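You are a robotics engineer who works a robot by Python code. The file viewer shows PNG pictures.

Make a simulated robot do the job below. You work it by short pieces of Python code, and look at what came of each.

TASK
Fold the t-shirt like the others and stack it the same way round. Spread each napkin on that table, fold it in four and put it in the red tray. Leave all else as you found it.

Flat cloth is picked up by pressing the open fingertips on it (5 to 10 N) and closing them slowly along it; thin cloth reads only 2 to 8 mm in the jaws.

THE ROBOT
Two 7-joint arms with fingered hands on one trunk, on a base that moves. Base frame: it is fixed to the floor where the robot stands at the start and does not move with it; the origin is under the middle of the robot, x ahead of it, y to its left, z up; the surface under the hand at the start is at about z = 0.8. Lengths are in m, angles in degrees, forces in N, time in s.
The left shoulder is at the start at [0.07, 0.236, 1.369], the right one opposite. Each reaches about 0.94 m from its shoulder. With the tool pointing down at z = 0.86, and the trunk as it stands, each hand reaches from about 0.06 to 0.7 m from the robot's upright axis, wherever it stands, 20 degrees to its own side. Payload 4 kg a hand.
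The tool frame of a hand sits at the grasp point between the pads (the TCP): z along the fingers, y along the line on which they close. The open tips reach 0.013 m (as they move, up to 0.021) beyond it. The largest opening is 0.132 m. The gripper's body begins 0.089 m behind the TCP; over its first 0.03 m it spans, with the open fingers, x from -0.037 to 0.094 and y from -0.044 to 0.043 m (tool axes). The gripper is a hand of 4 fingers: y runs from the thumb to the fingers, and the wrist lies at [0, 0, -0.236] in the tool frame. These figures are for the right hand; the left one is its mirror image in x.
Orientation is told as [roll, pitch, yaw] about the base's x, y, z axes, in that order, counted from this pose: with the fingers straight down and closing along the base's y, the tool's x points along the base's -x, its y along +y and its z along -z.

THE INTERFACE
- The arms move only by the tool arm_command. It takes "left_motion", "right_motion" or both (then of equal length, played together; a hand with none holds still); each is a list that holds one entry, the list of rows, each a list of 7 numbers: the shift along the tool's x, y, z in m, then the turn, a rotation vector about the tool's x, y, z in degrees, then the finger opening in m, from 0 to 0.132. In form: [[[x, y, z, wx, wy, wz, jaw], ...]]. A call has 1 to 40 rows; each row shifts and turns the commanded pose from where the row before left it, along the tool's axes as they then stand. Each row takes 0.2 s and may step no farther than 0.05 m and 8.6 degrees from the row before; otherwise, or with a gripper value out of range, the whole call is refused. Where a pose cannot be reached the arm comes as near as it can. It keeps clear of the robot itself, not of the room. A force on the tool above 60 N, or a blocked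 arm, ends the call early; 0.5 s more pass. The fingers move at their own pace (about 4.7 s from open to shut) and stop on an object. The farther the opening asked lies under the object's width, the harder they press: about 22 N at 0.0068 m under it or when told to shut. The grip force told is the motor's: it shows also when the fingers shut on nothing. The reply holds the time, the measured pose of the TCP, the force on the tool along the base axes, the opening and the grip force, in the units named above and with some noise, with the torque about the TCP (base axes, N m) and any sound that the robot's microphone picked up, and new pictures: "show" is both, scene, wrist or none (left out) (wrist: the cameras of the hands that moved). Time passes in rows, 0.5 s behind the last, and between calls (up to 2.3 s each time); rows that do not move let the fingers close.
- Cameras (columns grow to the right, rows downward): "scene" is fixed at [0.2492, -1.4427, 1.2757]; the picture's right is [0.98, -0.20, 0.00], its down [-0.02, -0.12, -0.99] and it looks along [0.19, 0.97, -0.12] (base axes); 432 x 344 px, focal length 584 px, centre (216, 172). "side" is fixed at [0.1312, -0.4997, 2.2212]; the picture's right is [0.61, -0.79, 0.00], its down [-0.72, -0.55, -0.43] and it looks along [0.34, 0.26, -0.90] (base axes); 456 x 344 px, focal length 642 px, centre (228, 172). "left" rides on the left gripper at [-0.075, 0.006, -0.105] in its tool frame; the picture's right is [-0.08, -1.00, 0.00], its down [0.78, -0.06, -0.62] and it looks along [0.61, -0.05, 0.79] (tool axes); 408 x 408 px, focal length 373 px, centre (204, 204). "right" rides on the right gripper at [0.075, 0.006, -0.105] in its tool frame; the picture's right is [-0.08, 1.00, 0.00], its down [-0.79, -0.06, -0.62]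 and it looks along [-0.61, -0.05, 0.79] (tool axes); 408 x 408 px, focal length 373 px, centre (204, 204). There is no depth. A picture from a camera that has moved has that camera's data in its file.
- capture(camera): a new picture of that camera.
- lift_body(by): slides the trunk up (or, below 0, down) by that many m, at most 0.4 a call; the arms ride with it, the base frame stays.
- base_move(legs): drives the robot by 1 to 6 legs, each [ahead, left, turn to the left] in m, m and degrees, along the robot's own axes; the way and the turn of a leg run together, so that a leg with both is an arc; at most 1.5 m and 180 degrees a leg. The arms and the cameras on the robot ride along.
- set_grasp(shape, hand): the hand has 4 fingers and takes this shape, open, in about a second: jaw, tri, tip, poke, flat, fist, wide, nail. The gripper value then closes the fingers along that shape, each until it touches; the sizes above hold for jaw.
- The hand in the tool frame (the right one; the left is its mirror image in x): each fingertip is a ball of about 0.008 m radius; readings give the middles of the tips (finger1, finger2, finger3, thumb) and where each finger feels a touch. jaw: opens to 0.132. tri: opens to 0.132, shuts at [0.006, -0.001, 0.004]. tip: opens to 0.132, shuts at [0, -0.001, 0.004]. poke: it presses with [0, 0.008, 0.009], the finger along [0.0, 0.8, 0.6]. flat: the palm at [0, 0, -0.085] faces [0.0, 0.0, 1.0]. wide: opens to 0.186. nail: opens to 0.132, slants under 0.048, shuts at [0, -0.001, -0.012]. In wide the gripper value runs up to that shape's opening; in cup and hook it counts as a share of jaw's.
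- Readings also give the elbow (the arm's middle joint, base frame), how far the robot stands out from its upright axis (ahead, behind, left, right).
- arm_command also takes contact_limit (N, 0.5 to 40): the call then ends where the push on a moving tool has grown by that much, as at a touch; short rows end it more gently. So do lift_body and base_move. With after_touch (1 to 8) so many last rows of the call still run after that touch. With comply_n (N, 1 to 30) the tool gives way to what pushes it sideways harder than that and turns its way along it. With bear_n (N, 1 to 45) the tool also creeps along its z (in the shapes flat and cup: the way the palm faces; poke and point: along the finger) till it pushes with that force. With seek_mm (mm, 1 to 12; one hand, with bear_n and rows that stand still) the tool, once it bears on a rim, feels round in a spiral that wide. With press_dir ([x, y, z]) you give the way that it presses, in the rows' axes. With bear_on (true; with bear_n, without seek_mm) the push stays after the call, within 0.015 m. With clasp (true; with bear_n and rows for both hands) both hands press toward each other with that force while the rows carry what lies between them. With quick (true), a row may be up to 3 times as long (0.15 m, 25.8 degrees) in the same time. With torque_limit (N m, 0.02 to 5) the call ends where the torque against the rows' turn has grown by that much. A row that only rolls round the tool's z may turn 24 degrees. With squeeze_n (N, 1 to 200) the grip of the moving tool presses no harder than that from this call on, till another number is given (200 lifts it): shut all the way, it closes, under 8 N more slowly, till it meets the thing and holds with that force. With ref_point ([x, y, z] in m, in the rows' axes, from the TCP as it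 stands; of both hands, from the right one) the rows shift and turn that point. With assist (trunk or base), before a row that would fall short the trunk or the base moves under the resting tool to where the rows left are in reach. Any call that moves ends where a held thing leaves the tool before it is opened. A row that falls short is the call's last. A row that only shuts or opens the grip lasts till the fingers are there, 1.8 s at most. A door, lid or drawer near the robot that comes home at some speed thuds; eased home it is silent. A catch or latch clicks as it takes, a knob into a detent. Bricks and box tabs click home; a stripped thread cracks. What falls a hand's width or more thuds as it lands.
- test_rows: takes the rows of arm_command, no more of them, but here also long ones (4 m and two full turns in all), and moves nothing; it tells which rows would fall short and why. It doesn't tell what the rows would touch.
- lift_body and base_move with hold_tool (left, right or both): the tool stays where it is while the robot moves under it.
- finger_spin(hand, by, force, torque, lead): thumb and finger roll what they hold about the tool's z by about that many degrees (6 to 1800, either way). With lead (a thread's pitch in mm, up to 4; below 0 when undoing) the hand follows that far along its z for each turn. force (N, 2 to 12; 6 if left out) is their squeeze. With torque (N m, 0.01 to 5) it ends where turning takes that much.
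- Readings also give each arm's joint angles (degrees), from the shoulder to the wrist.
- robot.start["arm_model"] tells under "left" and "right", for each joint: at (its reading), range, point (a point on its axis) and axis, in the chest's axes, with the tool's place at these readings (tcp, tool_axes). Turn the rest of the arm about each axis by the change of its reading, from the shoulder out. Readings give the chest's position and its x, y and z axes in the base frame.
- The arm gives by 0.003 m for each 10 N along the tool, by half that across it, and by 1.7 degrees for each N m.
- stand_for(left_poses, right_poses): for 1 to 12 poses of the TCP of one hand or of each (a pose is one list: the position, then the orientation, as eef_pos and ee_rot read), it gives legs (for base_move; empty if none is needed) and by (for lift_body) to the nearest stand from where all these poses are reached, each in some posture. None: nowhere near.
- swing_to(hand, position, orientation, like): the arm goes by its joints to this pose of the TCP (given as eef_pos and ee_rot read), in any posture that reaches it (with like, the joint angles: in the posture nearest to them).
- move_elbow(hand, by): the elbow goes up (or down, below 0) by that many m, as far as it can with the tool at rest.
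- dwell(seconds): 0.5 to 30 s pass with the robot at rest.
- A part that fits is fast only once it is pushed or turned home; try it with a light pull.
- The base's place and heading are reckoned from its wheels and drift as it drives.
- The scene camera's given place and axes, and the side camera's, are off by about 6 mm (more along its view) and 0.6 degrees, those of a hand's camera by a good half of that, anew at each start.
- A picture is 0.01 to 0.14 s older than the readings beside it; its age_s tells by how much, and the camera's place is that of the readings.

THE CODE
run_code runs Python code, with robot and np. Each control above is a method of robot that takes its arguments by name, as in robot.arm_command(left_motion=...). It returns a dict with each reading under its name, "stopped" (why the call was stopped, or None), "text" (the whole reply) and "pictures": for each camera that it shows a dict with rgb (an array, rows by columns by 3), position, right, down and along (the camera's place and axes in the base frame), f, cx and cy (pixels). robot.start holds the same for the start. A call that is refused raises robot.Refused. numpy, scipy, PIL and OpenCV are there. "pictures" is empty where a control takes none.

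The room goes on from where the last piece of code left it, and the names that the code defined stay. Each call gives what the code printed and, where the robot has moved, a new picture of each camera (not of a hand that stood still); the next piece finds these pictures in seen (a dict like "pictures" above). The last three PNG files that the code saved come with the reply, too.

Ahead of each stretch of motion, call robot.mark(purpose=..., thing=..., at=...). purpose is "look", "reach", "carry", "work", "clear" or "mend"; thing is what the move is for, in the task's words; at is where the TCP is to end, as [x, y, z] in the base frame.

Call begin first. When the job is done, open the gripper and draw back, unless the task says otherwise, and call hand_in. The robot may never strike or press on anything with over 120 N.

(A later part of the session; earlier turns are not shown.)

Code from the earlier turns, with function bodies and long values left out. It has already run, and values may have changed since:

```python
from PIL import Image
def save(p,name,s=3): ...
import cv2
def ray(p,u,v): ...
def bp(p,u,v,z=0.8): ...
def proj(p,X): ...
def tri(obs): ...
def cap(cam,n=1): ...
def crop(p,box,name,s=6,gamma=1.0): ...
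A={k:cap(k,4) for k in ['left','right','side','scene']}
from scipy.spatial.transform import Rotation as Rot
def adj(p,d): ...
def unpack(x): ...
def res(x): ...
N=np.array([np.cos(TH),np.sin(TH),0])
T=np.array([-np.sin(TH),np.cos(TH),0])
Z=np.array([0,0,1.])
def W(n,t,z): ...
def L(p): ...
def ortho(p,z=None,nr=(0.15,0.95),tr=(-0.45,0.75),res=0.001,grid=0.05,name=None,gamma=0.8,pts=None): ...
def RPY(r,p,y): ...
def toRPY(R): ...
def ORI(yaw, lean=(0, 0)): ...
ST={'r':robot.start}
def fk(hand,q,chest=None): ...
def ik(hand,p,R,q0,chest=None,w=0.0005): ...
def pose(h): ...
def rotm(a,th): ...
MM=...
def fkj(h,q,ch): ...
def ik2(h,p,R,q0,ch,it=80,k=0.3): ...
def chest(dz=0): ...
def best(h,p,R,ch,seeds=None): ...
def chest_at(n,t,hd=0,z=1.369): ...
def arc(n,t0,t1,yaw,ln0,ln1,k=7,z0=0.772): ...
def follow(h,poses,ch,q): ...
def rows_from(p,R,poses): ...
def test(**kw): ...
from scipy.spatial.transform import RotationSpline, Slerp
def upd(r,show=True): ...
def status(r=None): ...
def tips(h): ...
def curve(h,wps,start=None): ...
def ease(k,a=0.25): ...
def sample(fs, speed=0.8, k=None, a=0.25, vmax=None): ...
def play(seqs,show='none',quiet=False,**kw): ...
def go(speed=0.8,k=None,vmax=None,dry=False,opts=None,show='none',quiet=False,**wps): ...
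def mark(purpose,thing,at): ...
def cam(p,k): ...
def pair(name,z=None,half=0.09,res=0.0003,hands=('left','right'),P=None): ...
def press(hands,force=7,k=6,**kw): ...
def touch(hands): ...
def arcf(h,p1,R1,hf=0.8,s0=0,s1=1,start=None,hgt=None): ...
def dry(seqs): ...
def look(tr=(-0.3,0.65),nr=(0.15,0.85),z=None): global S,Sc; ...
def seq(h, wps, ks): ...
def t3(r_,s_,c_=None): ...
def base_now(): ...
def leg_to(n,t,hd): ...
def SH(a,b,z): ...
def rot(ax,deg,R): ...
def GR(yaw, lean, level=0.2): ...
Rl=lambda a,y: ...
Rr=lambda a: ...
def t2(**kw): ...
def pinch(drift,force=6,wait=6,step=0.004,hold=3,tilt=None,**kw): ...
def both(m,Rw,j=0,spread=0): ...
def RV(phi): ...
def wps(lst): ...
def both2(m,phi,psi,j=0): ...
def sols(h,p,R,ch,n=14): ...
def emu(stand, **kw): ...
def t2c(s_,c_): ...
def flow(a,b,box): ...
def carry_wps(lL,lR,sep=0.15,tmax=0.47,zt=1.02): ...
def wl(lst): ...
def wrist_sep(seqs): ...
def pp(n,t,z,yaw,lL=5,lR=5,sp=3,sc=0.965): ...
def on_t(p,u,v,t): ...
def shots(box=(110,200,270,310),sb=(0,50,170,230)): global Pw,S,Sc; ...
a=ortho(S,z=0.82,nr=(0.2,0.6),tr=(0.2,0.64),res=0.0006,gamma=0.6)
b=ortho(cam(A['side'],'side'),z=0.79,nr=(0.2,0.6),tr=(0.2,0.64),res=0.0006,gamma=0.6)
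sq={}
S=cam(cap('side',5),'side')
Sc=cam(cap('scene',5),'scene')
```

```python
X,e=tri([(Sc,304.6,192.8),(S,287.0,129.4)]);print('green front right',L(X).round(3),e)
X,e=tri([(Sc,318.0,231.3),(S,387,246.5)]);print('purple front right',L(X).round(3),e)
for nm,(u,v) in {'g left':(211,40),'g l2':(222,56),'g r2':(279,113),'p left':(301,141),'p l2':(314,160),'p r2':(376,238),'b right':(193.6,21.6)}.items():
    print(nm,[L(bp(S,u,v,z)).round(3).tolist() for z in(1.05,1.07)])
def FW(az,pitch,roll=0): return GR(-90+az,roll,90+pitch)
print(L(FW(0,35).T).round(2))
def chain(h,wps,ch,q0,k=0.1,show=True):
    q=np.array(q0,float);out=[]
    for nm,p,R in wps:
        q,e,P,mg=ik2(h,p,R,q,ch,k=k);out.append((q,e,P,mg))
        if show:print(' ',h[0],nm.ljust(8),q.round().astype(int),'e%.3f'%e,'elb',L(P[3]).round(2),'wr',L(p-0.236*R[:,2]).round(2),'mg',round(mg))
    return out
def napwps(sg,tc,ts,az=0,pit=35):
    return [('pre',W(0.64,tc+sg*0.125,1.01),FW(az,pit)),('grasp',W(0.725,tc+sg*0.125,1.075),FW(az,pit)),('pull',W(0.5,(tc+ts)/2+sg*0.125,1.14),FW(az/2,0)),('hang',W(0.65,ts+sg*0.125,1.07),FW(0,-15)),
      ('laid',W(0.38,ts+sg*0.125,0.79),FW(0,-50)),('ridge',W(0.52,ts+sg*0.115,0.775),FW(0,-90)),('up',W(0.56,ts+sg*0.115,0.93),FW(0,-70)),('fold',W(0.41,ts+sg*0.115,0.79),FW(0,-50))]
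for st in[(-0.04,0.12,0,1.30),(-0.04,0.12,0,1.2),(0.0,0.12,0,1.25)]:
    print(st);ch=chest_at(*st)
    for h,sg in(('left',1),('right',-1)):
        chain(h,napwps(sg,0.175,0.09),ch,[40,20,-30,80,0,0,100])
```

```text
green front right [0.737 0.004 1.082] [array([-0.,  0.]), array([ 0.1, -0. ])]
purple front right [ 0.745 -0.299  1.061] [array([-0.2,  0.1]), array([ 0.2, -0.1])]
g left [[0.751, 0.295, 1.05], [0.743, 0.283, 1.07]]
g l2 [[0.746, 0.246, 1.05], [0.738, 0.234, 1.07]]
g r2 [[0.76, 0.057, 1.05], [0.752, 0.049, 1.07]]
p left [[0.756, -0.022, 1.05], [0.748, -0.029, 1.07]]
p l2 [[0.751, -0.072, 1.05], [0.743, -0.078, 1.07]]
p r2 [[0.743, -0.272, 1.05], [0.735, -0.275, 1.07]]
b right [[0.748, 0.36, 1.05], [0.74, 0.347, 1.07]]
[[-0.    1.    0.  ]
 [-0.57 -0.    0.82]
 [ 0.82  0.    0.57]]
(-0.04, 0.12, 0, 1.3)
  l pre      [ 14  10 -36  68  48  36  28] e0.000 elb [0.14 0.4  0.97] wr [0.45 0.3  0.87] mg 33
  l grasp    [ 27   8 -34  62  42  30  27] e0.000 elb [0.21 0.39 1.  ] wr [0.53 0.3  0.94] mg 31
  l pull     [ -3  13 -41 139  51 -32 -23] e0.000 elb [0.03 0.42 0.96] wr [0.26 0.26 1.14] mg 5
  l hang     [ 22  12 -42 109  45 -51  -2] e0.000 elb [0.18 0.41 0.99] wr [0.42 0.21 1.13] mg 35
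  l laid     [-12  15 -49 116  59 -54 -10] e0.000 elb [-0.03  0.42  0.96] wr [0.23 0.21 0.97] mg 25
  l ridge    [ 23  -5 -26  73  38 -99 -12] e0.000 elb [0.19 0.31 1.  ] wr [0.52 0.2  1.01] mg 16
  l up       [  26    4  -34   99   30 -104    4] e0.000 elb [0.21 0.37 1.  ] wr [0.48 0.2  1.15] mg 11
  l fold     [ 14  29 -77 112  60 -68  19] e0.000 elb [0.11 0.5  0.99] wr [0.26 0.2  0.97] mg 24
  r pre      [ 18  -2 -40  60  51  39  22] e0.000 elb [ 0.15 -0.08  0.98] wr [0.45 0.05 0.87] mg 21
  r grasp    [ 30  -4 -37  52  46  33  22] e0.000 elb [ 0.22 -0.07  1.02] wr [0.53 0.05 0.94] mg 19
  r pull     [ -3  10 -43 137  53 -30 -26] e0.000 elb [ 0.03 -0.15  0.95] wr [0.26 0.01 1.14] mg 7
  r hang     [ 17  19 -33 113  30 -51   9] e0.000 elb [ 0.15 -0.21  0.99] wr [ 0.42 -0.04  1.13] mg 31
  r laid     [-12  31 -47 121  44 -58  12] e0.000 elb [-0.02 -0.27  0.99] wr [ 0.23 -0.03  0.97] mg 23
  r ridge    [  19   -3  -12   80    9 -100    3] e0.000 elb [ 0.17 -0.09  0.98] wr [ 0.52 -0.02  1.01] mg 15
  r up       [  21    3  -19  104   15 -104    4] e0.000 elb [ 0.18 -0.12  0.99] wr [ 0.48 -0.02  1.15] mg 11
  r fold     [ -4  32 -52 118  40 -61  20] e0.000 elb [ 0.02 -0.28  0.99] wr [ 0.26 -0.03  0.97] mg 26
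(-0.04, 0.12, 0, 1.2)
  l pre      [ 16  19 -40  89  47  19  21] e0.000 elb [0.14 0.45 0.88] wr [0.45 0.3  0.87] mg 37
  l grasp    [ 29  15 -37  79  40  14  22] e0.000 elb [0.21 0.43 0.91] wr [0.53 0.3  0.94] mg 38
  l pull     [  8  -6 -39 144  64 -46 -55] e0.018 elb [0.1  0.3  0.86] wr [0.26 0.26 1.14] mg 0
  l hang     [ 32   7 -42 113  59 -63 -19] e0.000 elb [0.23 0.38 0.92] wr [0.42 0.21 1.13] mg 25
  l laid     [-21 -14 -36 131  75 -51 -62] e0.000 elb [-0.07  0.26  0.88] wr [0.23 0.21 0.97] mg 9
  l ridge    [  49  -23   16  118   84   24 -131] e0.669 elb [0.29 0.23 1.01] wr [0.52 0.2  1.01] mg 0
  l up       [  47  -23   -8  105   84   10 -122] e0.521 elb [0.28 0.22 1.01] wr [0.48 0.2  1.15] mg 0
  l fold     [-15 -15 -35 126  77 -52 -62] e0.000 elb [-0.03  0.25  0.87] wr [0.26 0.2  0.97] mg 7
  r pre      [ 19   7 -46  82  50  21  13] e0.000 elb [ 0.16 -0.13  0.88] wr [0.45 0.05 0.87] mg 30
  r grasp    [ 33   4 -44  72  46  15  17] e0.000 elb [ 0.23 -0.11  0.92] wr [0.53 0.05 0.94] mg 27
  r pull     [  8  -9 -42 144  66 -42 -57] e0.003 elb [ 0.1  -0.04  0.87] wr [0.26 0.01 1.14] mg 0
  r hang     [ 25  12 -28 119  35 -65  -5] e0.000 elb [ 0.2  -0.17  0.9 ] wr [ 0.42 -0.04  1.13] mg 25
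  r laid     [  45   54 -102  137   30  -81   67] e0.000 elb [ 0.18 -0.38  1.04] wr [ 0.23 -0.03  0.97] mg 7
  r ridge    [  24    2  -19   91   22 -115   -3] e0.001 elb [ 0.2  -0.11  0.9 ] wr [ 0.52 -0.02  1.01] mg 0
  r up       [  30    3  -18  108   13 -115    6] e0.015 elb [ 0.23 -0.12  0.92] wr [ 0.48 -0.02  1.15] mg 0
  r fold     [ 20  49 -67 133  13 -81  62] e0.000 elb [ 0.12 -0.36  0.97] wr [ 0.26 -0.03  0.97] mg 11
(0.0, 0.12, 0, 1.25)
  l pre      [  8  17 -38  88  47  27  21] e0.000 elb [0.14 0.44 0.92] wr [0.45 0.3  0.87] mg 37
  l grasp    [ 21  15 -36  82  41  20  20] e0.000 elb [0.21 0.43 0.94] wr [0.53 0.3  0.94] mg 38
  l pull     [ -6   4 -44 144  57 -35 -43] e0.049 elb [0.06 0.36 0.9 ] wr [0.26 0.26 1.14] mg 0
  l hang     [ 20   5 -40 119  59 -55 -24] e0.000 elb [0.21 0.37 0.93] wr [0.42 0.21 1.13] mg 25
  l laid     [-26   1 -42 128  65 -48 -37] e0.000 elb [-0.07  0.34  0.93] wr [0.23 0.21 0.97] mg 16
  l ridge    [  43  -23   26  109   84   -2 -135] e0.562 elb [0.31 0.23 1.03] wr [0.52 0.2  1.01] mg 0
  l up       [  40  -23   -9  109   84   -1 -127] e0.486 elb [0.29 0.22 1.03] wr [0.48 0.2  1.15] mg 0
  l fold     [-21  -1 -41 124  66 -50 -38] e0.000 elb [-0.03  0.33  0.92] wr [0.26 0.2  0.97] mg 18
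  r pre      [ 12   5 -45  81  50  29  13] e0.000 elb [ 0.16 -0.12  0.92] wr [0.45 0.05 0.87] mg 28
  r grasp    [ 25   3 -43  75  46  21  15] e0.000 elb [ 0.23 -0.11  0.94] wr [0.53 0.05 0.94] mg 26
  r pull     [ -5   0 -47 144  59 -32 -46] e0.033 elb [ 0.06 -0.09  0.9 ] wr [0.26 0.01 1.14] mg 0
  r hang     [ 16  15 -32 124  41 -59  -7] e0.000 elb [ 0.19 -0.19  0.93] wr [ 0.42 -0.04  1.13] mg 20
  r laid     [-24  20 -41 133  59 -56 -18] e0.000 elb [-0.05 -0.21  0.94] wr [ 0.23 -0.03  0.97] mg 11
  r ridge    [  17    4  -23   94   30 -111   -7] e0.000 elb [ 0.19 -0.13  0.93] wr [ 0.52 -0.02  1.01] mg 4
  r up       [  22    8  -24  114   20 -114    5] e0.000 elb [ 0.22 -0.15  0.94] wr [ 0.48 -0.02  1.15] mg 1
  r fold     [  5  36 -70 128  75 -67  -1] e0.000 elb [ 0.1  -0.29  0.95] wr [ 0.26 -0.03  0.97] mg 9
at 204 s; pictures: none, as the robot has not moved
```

```python
stA=(-0.04,0.12,0)
def rel(stand,p,R):
    n0,t0,h0=base_now();Rz=Rot.from_euler('z',h0-stand[2],degrees=True).as_matrix()
    return W(n0,t0,0)+Rz@(p-W(stand[0],stand[1],0)),Rz@R
pre={'left':(W(0.635,0.250,1.06),FW(0,22)),'right':(W(0.635,0.022,1.06),FW(0,22))}
tg={}
for h in('right','left'):
    p,R=rel(stA,*pre[h]);q,e,P,mg=ik2(h,p,R,[20,15,-35,80,30,20,20],chest(),k=0.05);tg[h]=(p,R,q)
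    print(h,L(p).round(3),q.round(),e,L(P[3]).round(2))
    q0=np.array(ST['r'][h+'_joint angles'])
    for s in np.linspace(0,1,7):
        a,b,P,J=fkj(h,q0+(q-q0)*s,chest());print('   ',L(a).round(2),'wr',L(a-0.236*b[:,2]).round(2),'elb',L(P[3]).round(2))
sq=go(dry=True,left=[(tg['left'][0],tg['left'][1],0.045)],right=[(tg['right'][0],tg['right'][1],0.045)])
```

```text
right [ 0.461 -0.062  1.06 ] [ 11.  10. -40.  92.  42.   9.   9.] 3.1223078988350083e-16 [-0.07 -0.15  0.96]
    [0.32 0.25 0.87] wr [0.32 0.04 1.  ] elb [ 0.13 -0.22  1.15]
    [0.34 0.3  0.94] wr [0.3  0.08 1.  ] elb [ 0.11 -0.21  1.1 ]
    [0.38 0.31 1.02] wr [0.29 0.09 1.01] elb [ 0.08 -0.2   1.07]
    [0.42 0.27 1.07] wr [0.29 0.08 1.01] elb [ 0.05 -0.19  1.03]
    [0.46 0.19 1.1 ] wr [0.28 0.06 1.01] elb [ 0.01 -0.18  1.  ]
    [0.48 0.07 1.1 ] wr [0.27 0.02 1.  ] elb [-0.03 -0.17  0.98]
    [ 0.46 -0.06  1.06] wr [ 0.25 -0.03  0.97] elb [-0.07 -0.15  0.96]
left [0.497 0.163 1.06 ] [ 10.  13. -38.  94.  40.   9.  10.] 5.737702724436353e-16 [0.01 0.41 0.97]
    [0.46 0.26 0.9 ] wr [0.47 0.14 1.1 ] elb [0.24 0.24 1.27]
    [0.32 0.1  0.74] wr [0.38 0.08 0.97] elb [0.23 0.25 1.2 ]
    [ 0.19 -0.09  0.73] wr [0.29 0.02 0.91] elb [0.21 0.27 1.13]
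    [ 0.17 -0.23  0.84] wr [ 0.24 -0.02  0.92] elb [0.17 0.3  1.07]
    [ 0.27 -0.24  0.98] wr [ 0.24 -0.    0.96] elb [0.13 0.33 1.02]
    [ 0.42 -0.1   1.05] wr [0.27 0.07 0.97] elb [0.07 0.37 0.99]
    [0.5  0.16 1.06] wr [0.28 0.2  0.97] elb [0.01 0.41 0.97]
21 left hand would fall short: row 9, 10, 11, 12, 13, 14, 15, 16, 17, 18 (row 9: joint 3, 5 at its end (1 is at the shoulder); short by 0.006 m and 4.0 degrees; the last pose is in reach with the trunk moved by -0.05 m; with assist the robot looks for a place from which the rows are in reach)
left
at 204 s; pictures: scene, side
```

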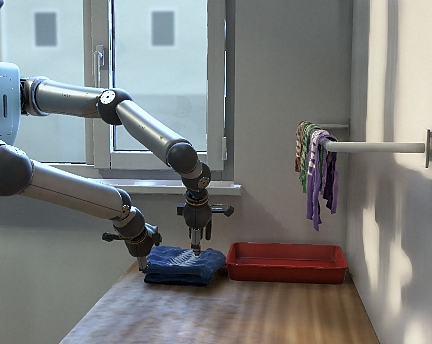

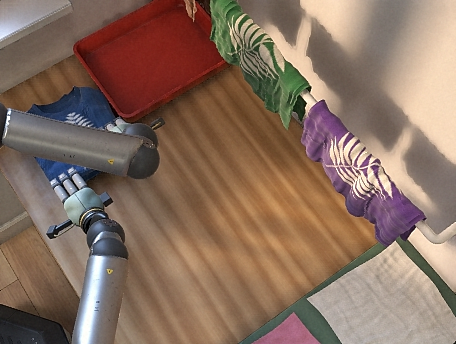

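```python
h='left';q0=np.array(ST['r'][h+'_joint angles']);q1=tg[h][2];ch=chest()
from scipy.optimize import minimize
p0=pose(h)[0];p1=tg[h][0]
ss=np.linspace(0,1,13)
def qpath(x,s): return q0+(q1-q0)*s+np.sin(np.pi*s)*x[:7]+np.sin(2*np.pi*s)*x[7:]
def cost(x):
    c=1e-6*np.sum(x**2)*0.3;prev=None;rg=MM[h]['rg']
    for s in ss:
        q=qpath(x,s);a,b,P,J=fkj(h,q,ch);l=L(a);w=L(a-0.236*b[:,2])
        c+=np.sum((a-(p0+(p1-p0)*s+Z*0.05*np.sin(np.pi*s)))**2)*1.0
        c+=20*max(0,L(P[3])[1]-0.52)**2+20*max(0,0.15-w[1])**2+1e-3*np.sum(np.maximum(0,rg[:,0]-q)**2+np.maximum(0,q-rg[:,1])**2)
        if prev is not None:c+=0.05*Rot.from_matrix(prev.T@b).magnitude()**2
        prev=b
    return c
res=minimize(cost,np.zeros(14),method='Powell',options={'maxfev':2500});x=res.x;print(res.fun,x.round())
tot=0;prev=None
for s in ss:
    q=qpath(x,s);a,b,P,J=fkj(h,q,ch)
    if prev is not None:tot+=np.degrees(Rot.from_matrix(prev.T@b).magnitude())
    prev=b;print(q.round().astype(int),L(a).round(2),'wr',L(a-0.236*b[:,2]).round(2),'elb',L(P[3]).round(2),'y',L(b[:,1]).round(1),round(tot))
```

```text
0.08851048494531763 [  8.  36.  30. -18. -32.  51. -12.  13.   0. -13.  -6.  -6.  -2. -18.]
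[  90  -10 -146   37  -84   27 -129] [0.46 0.26 0.9 ] wr [0.47 0.14 1.1 ] elb [0.24 0.24 1.27] y [0.  0.8 0.5] 0
[  91    1 -135   34  -84   38 -130] [0.46 0.27 0.91] wr [0.51 0.22 1.14] elb [0.26 0.3  1.28] y [-0.2  0.9  0.3] 25
[  91   12 -124   32  -84   48 -128] [0.46 0.26 0.94] wr [0.53 0.31 1.16] elb [0.26 0.36 1.29] y [-0.5  0.9 -0.1] 51
[  88   21 -110   32  -81   56 -121] [0.47 0.24 0.97] wr [0.53 0.38 1.15] elb [0.26 0.41 1.28] y [-0.7  0.7 -0.3] 76
[  81   29  -95   35  -74   63 -109] [0.48 0.22 0.99] wr [0.53 0.42 1.11] elb [0.25 0.45 1.25] y [-0.8  0.4 -0.3] 100
[ 70  34 -78  40 -65  68 -92] [0.48 0.2  1.02] wr [0.51 0.43 1.06] elb [0.23 0.49 1.2 ] y [-1.   0.2 -0.2] 123
[ 57  37 -62  48 -53  69 -72] [0.48 0.2  1.03] wr [0.49 0.43 1.01] elb [0.2  0.51 1.15] y [-1.   0.  -0.1] 142
[ 44  38 -48  56 -39  67 -51] [0.48 0.19 1.04] wr [0.46 0.42 0.98] elb [0.16 0.52 1.1 ] y [-1.  -0.   0.1] 159
[ 32  36 -37  65 -23  61 -31] [0.48 0.19 1.04] wr [0.43 0.4  0.95] elb [0.12 0.52 1.06] y [-0.9 -0.1  0.3] 173
[ 22  32 -31  74  -7  52 -15] [0.49 0.19 1.05] wr [0.4  0.37 0.94] elb [0.08 0.51 1.03] y [-0.9 -0.1  0.5] 189
[ 16  26 -30  81   9  40  -3] [0.5  0.18 1.06] wr [0.36 0.32 0.94] elb [0.05 0.48 1.  ] y [-0.7 -0.2  0.7] 206
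[ 12  20 -33  88  25  25   5] [0.51 0.17 1.06] wr [0.32 0.26 0.95] elb [0.02 0.45 0.98] y [-0.6 -0.1  0.8] 225
[ 10  13 -38  94  40   9  10] [0.5  0.16 1.06] wr [0.28 0.2  0.97] elb [0.01 0.41 0.97] y [-0.4  0.1  0.9] 247
at 204 s; pictures: none, as the robot has not moved
```

```python
wL=[]
for s in np.linspace(0,1,13)[1:]:
    a,b,P,J=fkj('left',qpath(x,s),ch);wL.append((a+W(0,-0.015,0.02)*np.sin(np.pi*s),b,0.042))
wL[-1]=(tg['left'][0],tg['left'][1],0.045)
fL=curve('left',wL)[0]
pR,RR=pose('right');fR0=curve('right',[(W(0.36,0.08,0.95),Slerp([0,1],Rot.from_matrix([RR,tg['right'][1]]))(0.4).as_matrix(),0.042),(tg['right'][0]+W(0,-0.0,0),tg['right'][1],0.045)])[0]
fR=lambda s:fR0(1-(1-s)**2)
sq=sample({'left':fL,'right':fR},speed=0.97,a=0.12)
print(wrist_sep(sq),min(np.linalg.norm(a[0]-b[0]) for a,b in zip(sq['left'],sq['right'])))
dry(sq)
```

```text
0.21488862811860748 0.13668876322957832
33 every row is in reach
left
at 204 s; pictures: scene, side
```

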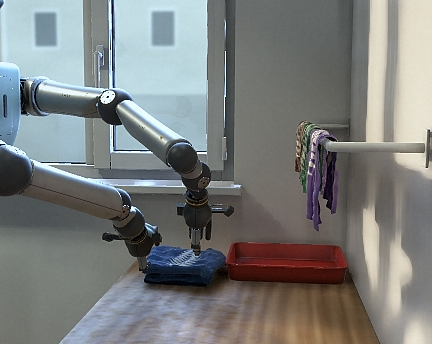

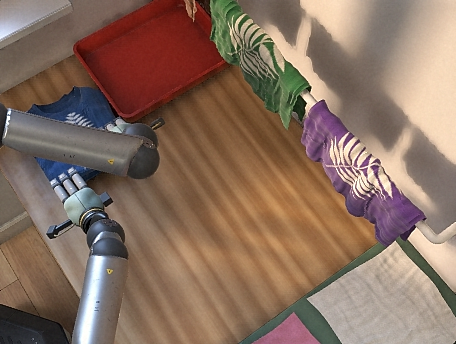

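```python
def handpts(h,p,R):
    sg=1 if h=='right' else -1
    loc=[(0,0,0,0.03),(0,0,-0.05,0.045),(0,0,-0.11,0.045),(0,0,-0.17,0.045),(0,0,-0.236,0.06),(sg*0.08,0.006,-0.11,0.018),(sg*0.055,0.006,-0.125,0.015),(-sg*0.045,0,-0.125,0.015)]
    return np.array([p+R@np.array(l[:3]) for l in loc]),np.array([l[3] for l in loc])
def gap(sq):
    m=9
    for a,b in zip(sq['left'],sq['right']):
        A1,r1=handpts('left',a[0],a[1]);B1,r2=handpts('right',b[0],b[1])
        m=min(m,(np.linalg.norm(A1[:,None]-B1[None],axis=2)-r1[:,None]-r2[None]).min())
    return round(m,3)
print(gap(sq))
if gap(sq)>0.015:
    mark('reach','napkin',W(0.735,0.03,1.10))
    r=play(sq);print(L(ST['r']['left_elbow']),L(ST['r']['right_elbow']),ST['r']['stands out'])
    look(tr=(0.1,0.65),nr=(0.2,0.65),z=0.82)
```

```text
0.032
left ntz [0.4954 0.1651 1.0598] rpy [112.0, 0.3, -116.1] F [0.7, -1.9, -1.6] w 0.0432 gf 0.1 q [-1, -8, -9, 97, 5, 16, -10]
right ntz [ 0.4603 -0.0623  1.0599] rpy [112.1, -0.1, -116.3] F [-2.0, -3.8, -2.2] w 0.0439 gf 0.1 q [27, 21, -69, 88, 67, -4, 22]
clock 211.8 base [-0.1405, 0.1894, -26.1] chest z 1.2999
[-0.0676  0.3026  0.9569] [-0.0108 -0.2221  1.0081] [0.7, 0.29, 0.3, 0.41]
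at 212 s; pictures: scene, right, left, side, o_side.png, scene_c.png
```

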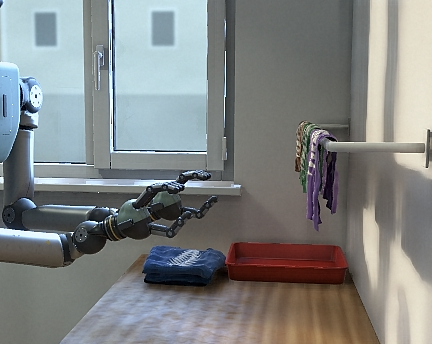

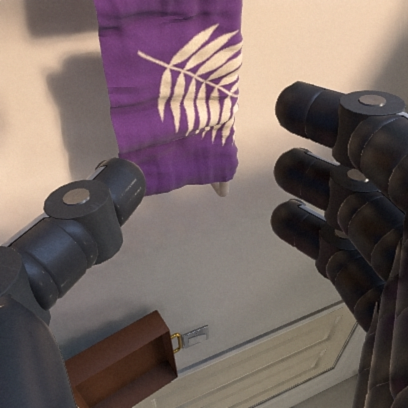

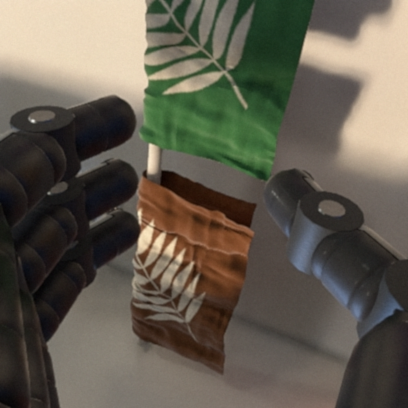

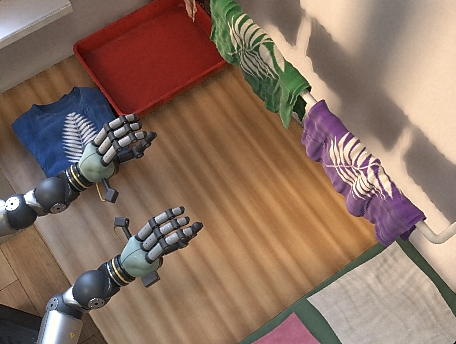

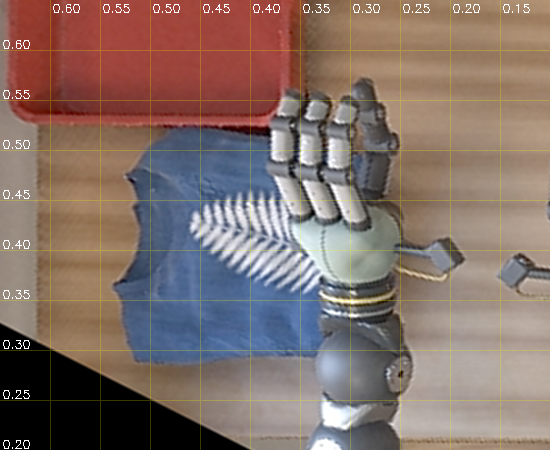

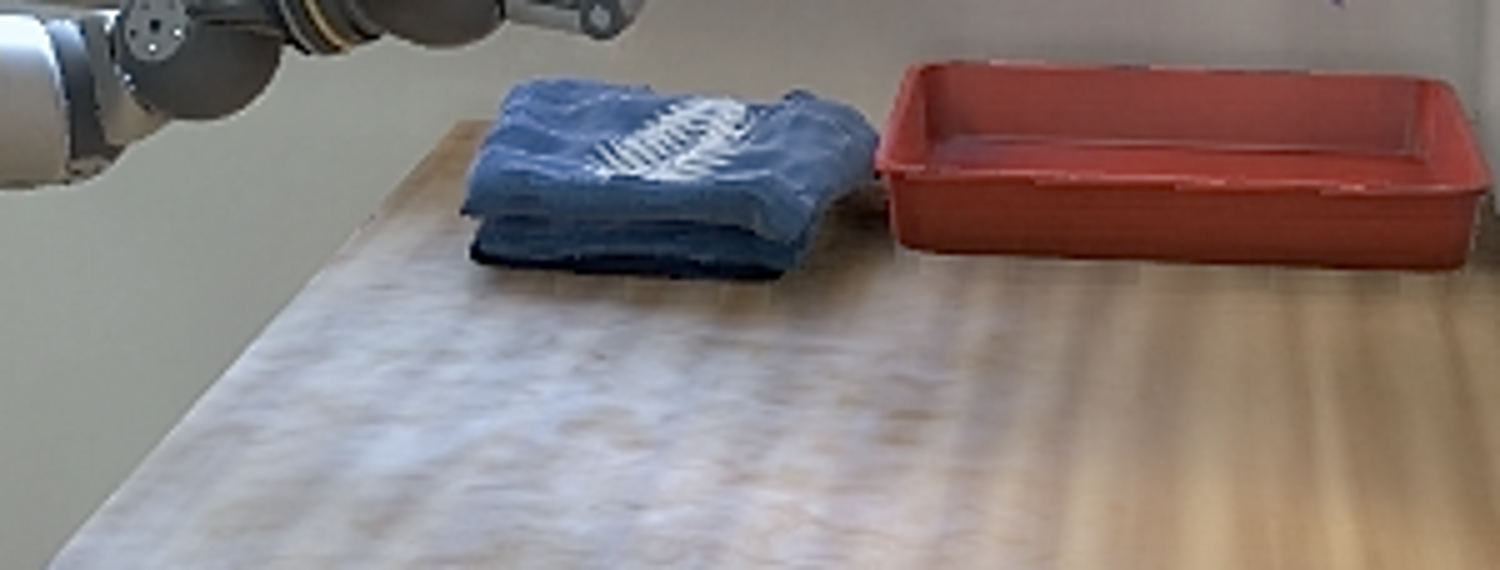

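```python
def front(p,n=0.74,tr=(-0.35,0.66),zr=(0.98,1.28),res=0.0007,grid=0.05,gamma=0.8,pts=None):
    zs=zr[1]-(np.arange(int(round((zr[1]-zr[0])/res)))+0.5)*res;ts=tr[1]-(np.arange(int(round((tr[1]-tr[0])/res)))+0.5)*res
    Zz,Tt=np.meshgrid(zs,ts,indexing='ij');Pt=n*N+Tt[...,None]*T+Zz[...,None]*Z
    uv=proj(p,Pt).astype(np.float32);a=(Pt-np.array(p['position']))@np.array(p['along']);uv[a<0.01]=-100
    src=(255*(p['rgb']/255.)**gamma).astype(np.uint8);im=cv2.remap(np.ascontiguousarray(src),uv[...,0]-0.5,uv[...,1]-0.5,cv2.INTER_CUBIC)
    ov=im.copy();gz=np.arange(np.ceil(zr[0]/grid-1e-6)*grid,zr[1],grid);gt=np.arange(np.ceil(tr[0]/grid-1e-6)*grid,tr[1],grid)
    for x in gz:r=int(round((zr[1]-x)/res));cv2.line(ov,(0,r),(im.shape[1],r),(255,255,0),1)
    for y in gt:c=int(round((tr[1]-y)/res));cv2.line(ov,(c,0),(c,im.shape[0]),(255,255,0),1)
    im=cv2.addWeighted(im,0.75,ov,0.25,0)
    for x in gz:r=int(round((zr[1]-x)/res));cv2.putText(im,'%.2f'%x,(2,r-2),0,0.4,(255,255,255),1)
    for y in gt:c=int(round((tr[1]-y)/res));cv2.putText(im,'%.2f'%y,(c+2,12),0,0.4,(255,255,255),1)
    if pts is not None:
        for q in pts: cv2.circle(im,(int((tr[1]-q[1])/res),int((zr[1]-q[2])/res)),4,(255,0,0),1)
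    return im
Pw0={h:cap(h,3) for h in('left','right')};S=cam(cap('side',3),'side')
Image.fromarray(np.vstack([front(Pw0['left']),front(Pw0['right']),front(S)])).save('front.png')
Image.fromarray(np.hstack([Pw0['left']['rgb'],Pw0['right']['rgb']])).resize((1632,816),Image.LANCZOS).save('pair.png')
```

```text
at 212 s; pictures: front.png, pair.png
```

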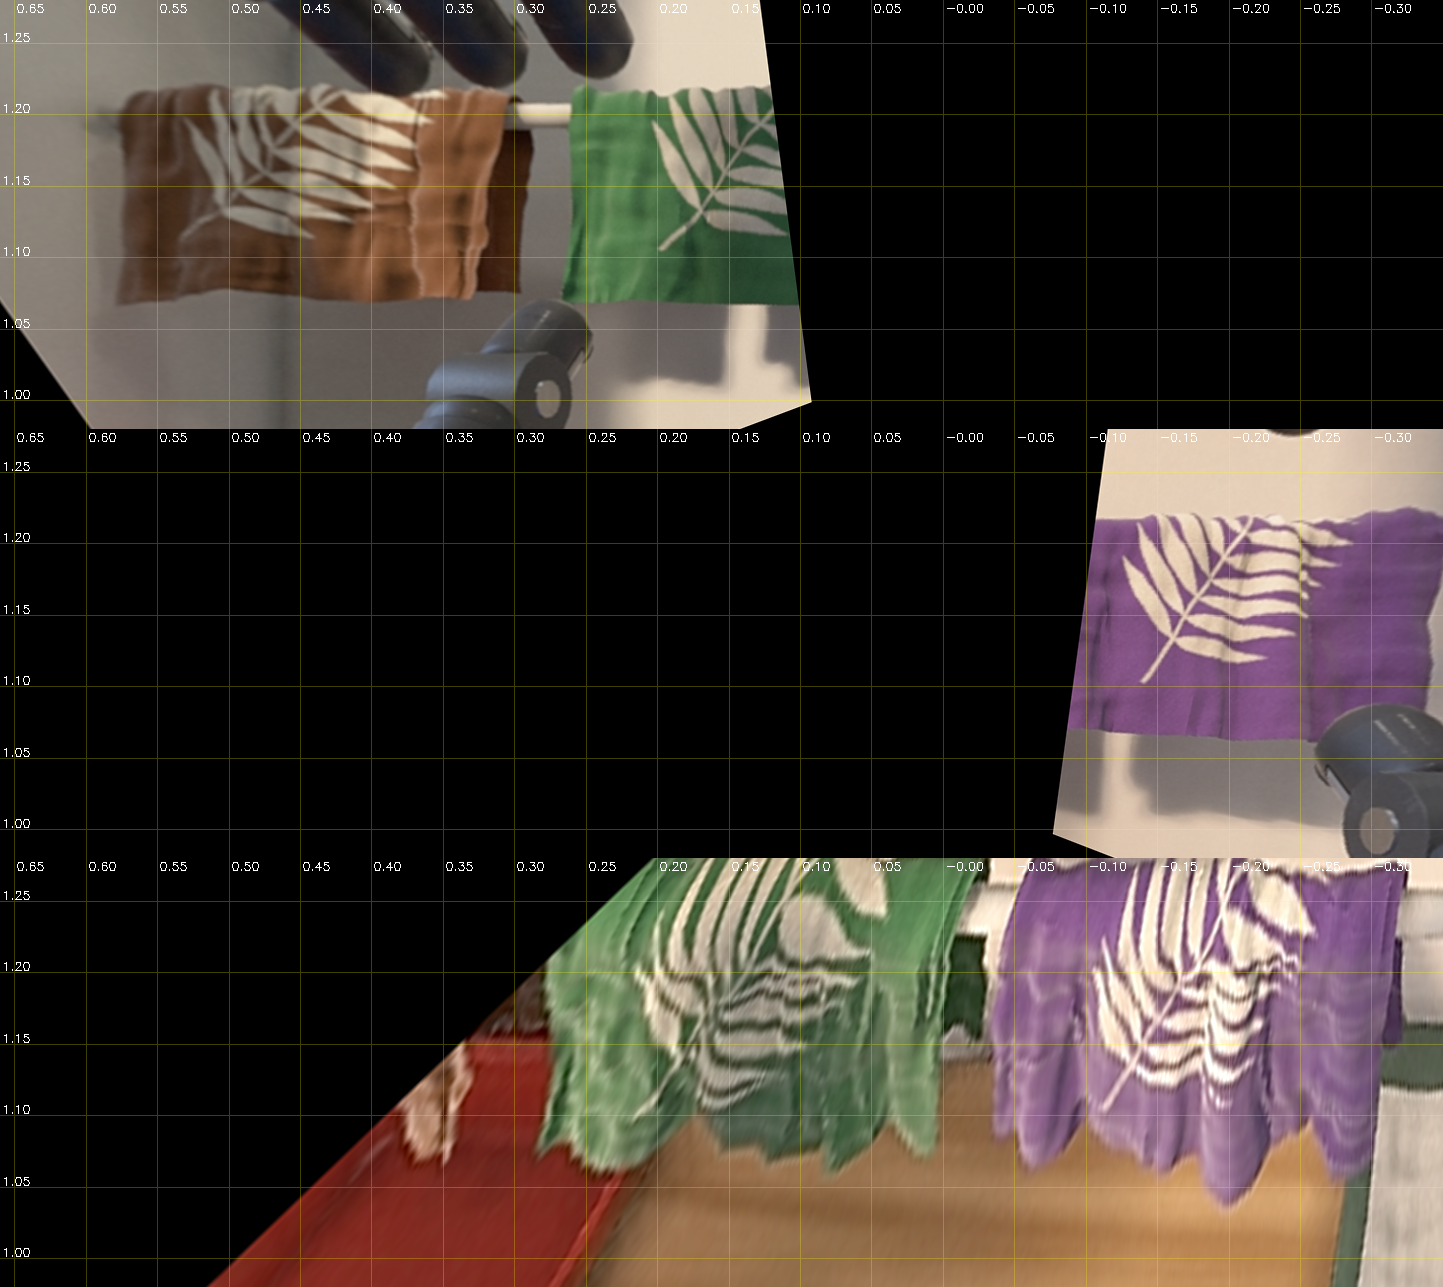

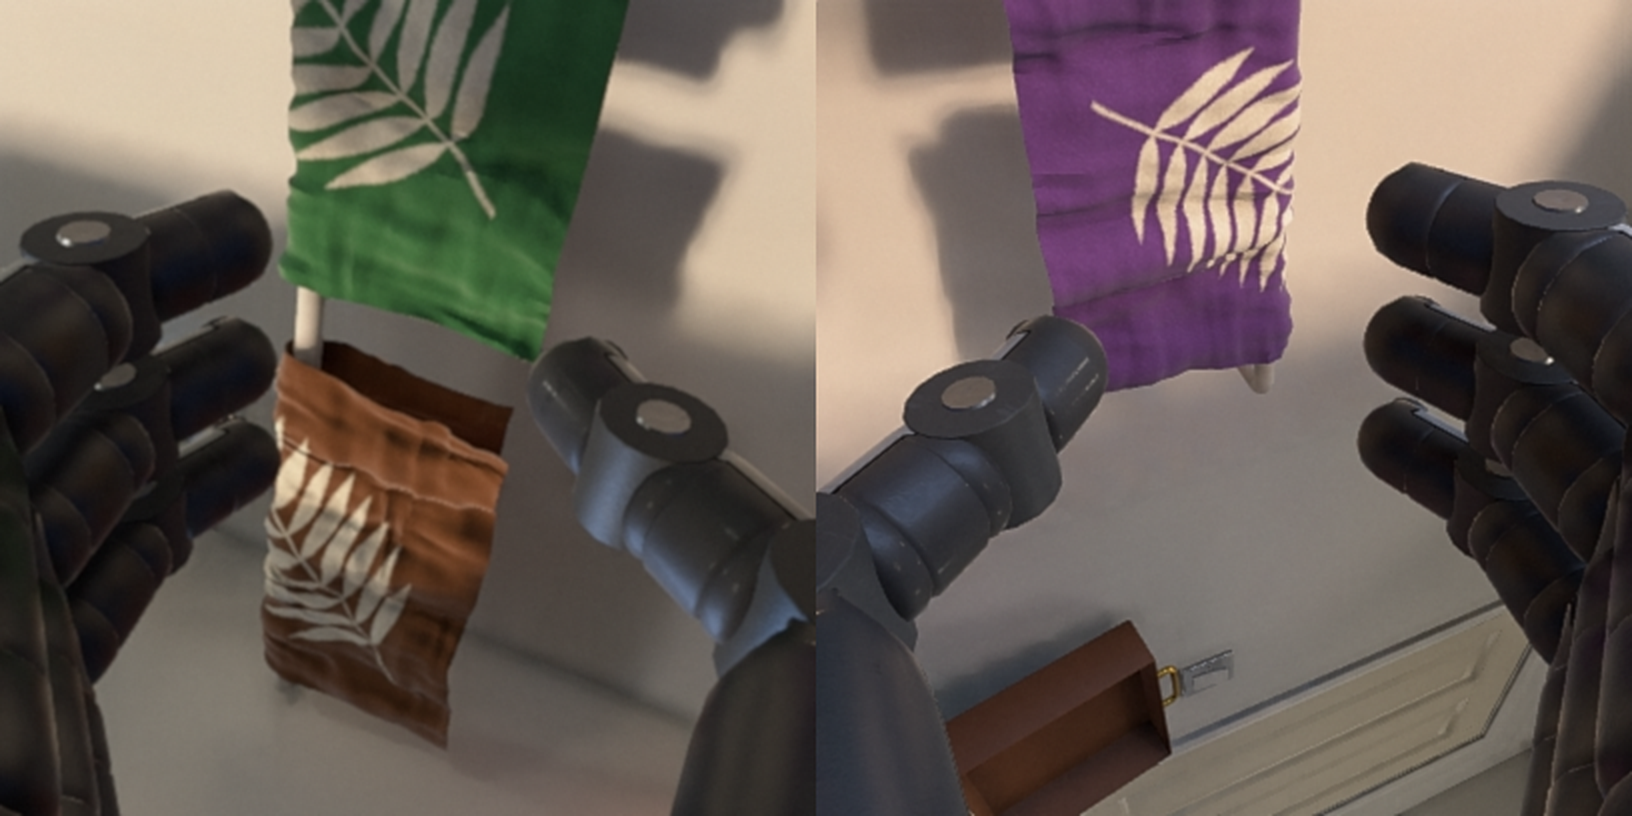

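```python
leg=leg_to(*stA);print(leg)
r=robot.base_move(legs=[leg]);upd(r);print(base_now())
Pw1={h:cap(h,3) for h in('left','right')};S=cam(cap('side',3),'side');Sc=cam(cap('scene',3),'scene')
kw=dict(tr=(-0.1,0.4),zr=(1.0,1.25),res=0.0004,grid=0.02)
Image.fromarray(np.vstack([front(Pw1['left'],**kw),front(Pw1['right'],**kw)])).save('front.png')
Image.fromarray(np.hstack([Pw1['left']['rgb'],Pw1['right']['rgb']])).resize((1632,816),Image.LANCZOS).save('pair.png')
def overlay(p,name,box,s=5):
    a=(255*(p['rgb']/255.)**0.75).astype(np.uint8);im=np.array(Image.fromarray(a).crop(box).resize(((box[2]-box[0])*s,(box[3]-box[1])*s),Image.BICUBIC))
    for h in('left','right'):
        for q in proj(p,tips(h)):cv2.circle(im,(int((q[0]-box[0])*s),int((q[1]-box[1])*s)),4,(255,0,0),-1)
    Image.fromarray(im).save(name)
overlay(S,'side.png',(120,10,340,210),6)
```

```text
[0.15142693612965413, -0.007676303607890989, 8.900000000000002]
left ntz [0.6373 0.2547 1.0602] rpy [112.1, 0.3, -106.9] F [1.1, -1.9, -1.6] w 0.0432 gf 0.1 q [0, -5, -14, 97, 12, 15, -7]
right ntz [0.6385 0.0256 1.0603] rpy [112.1, -0.1, -107.1] F [-1.1, -4.1, -1.4] w 0.0439 gf 0.0 q [27, 21, -69, 88, 67, -4, 22]
clock 214.6 base [0.0012, 0.1244, -16.9] chest z 1.2997
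(np.float64(-0.03563974739093259), np.float64(0.1191914779080724), np.float64(0.3000000000000007))
at 215 s; pictures: scene, right, left, side, front.png, pair.png, side.png
```

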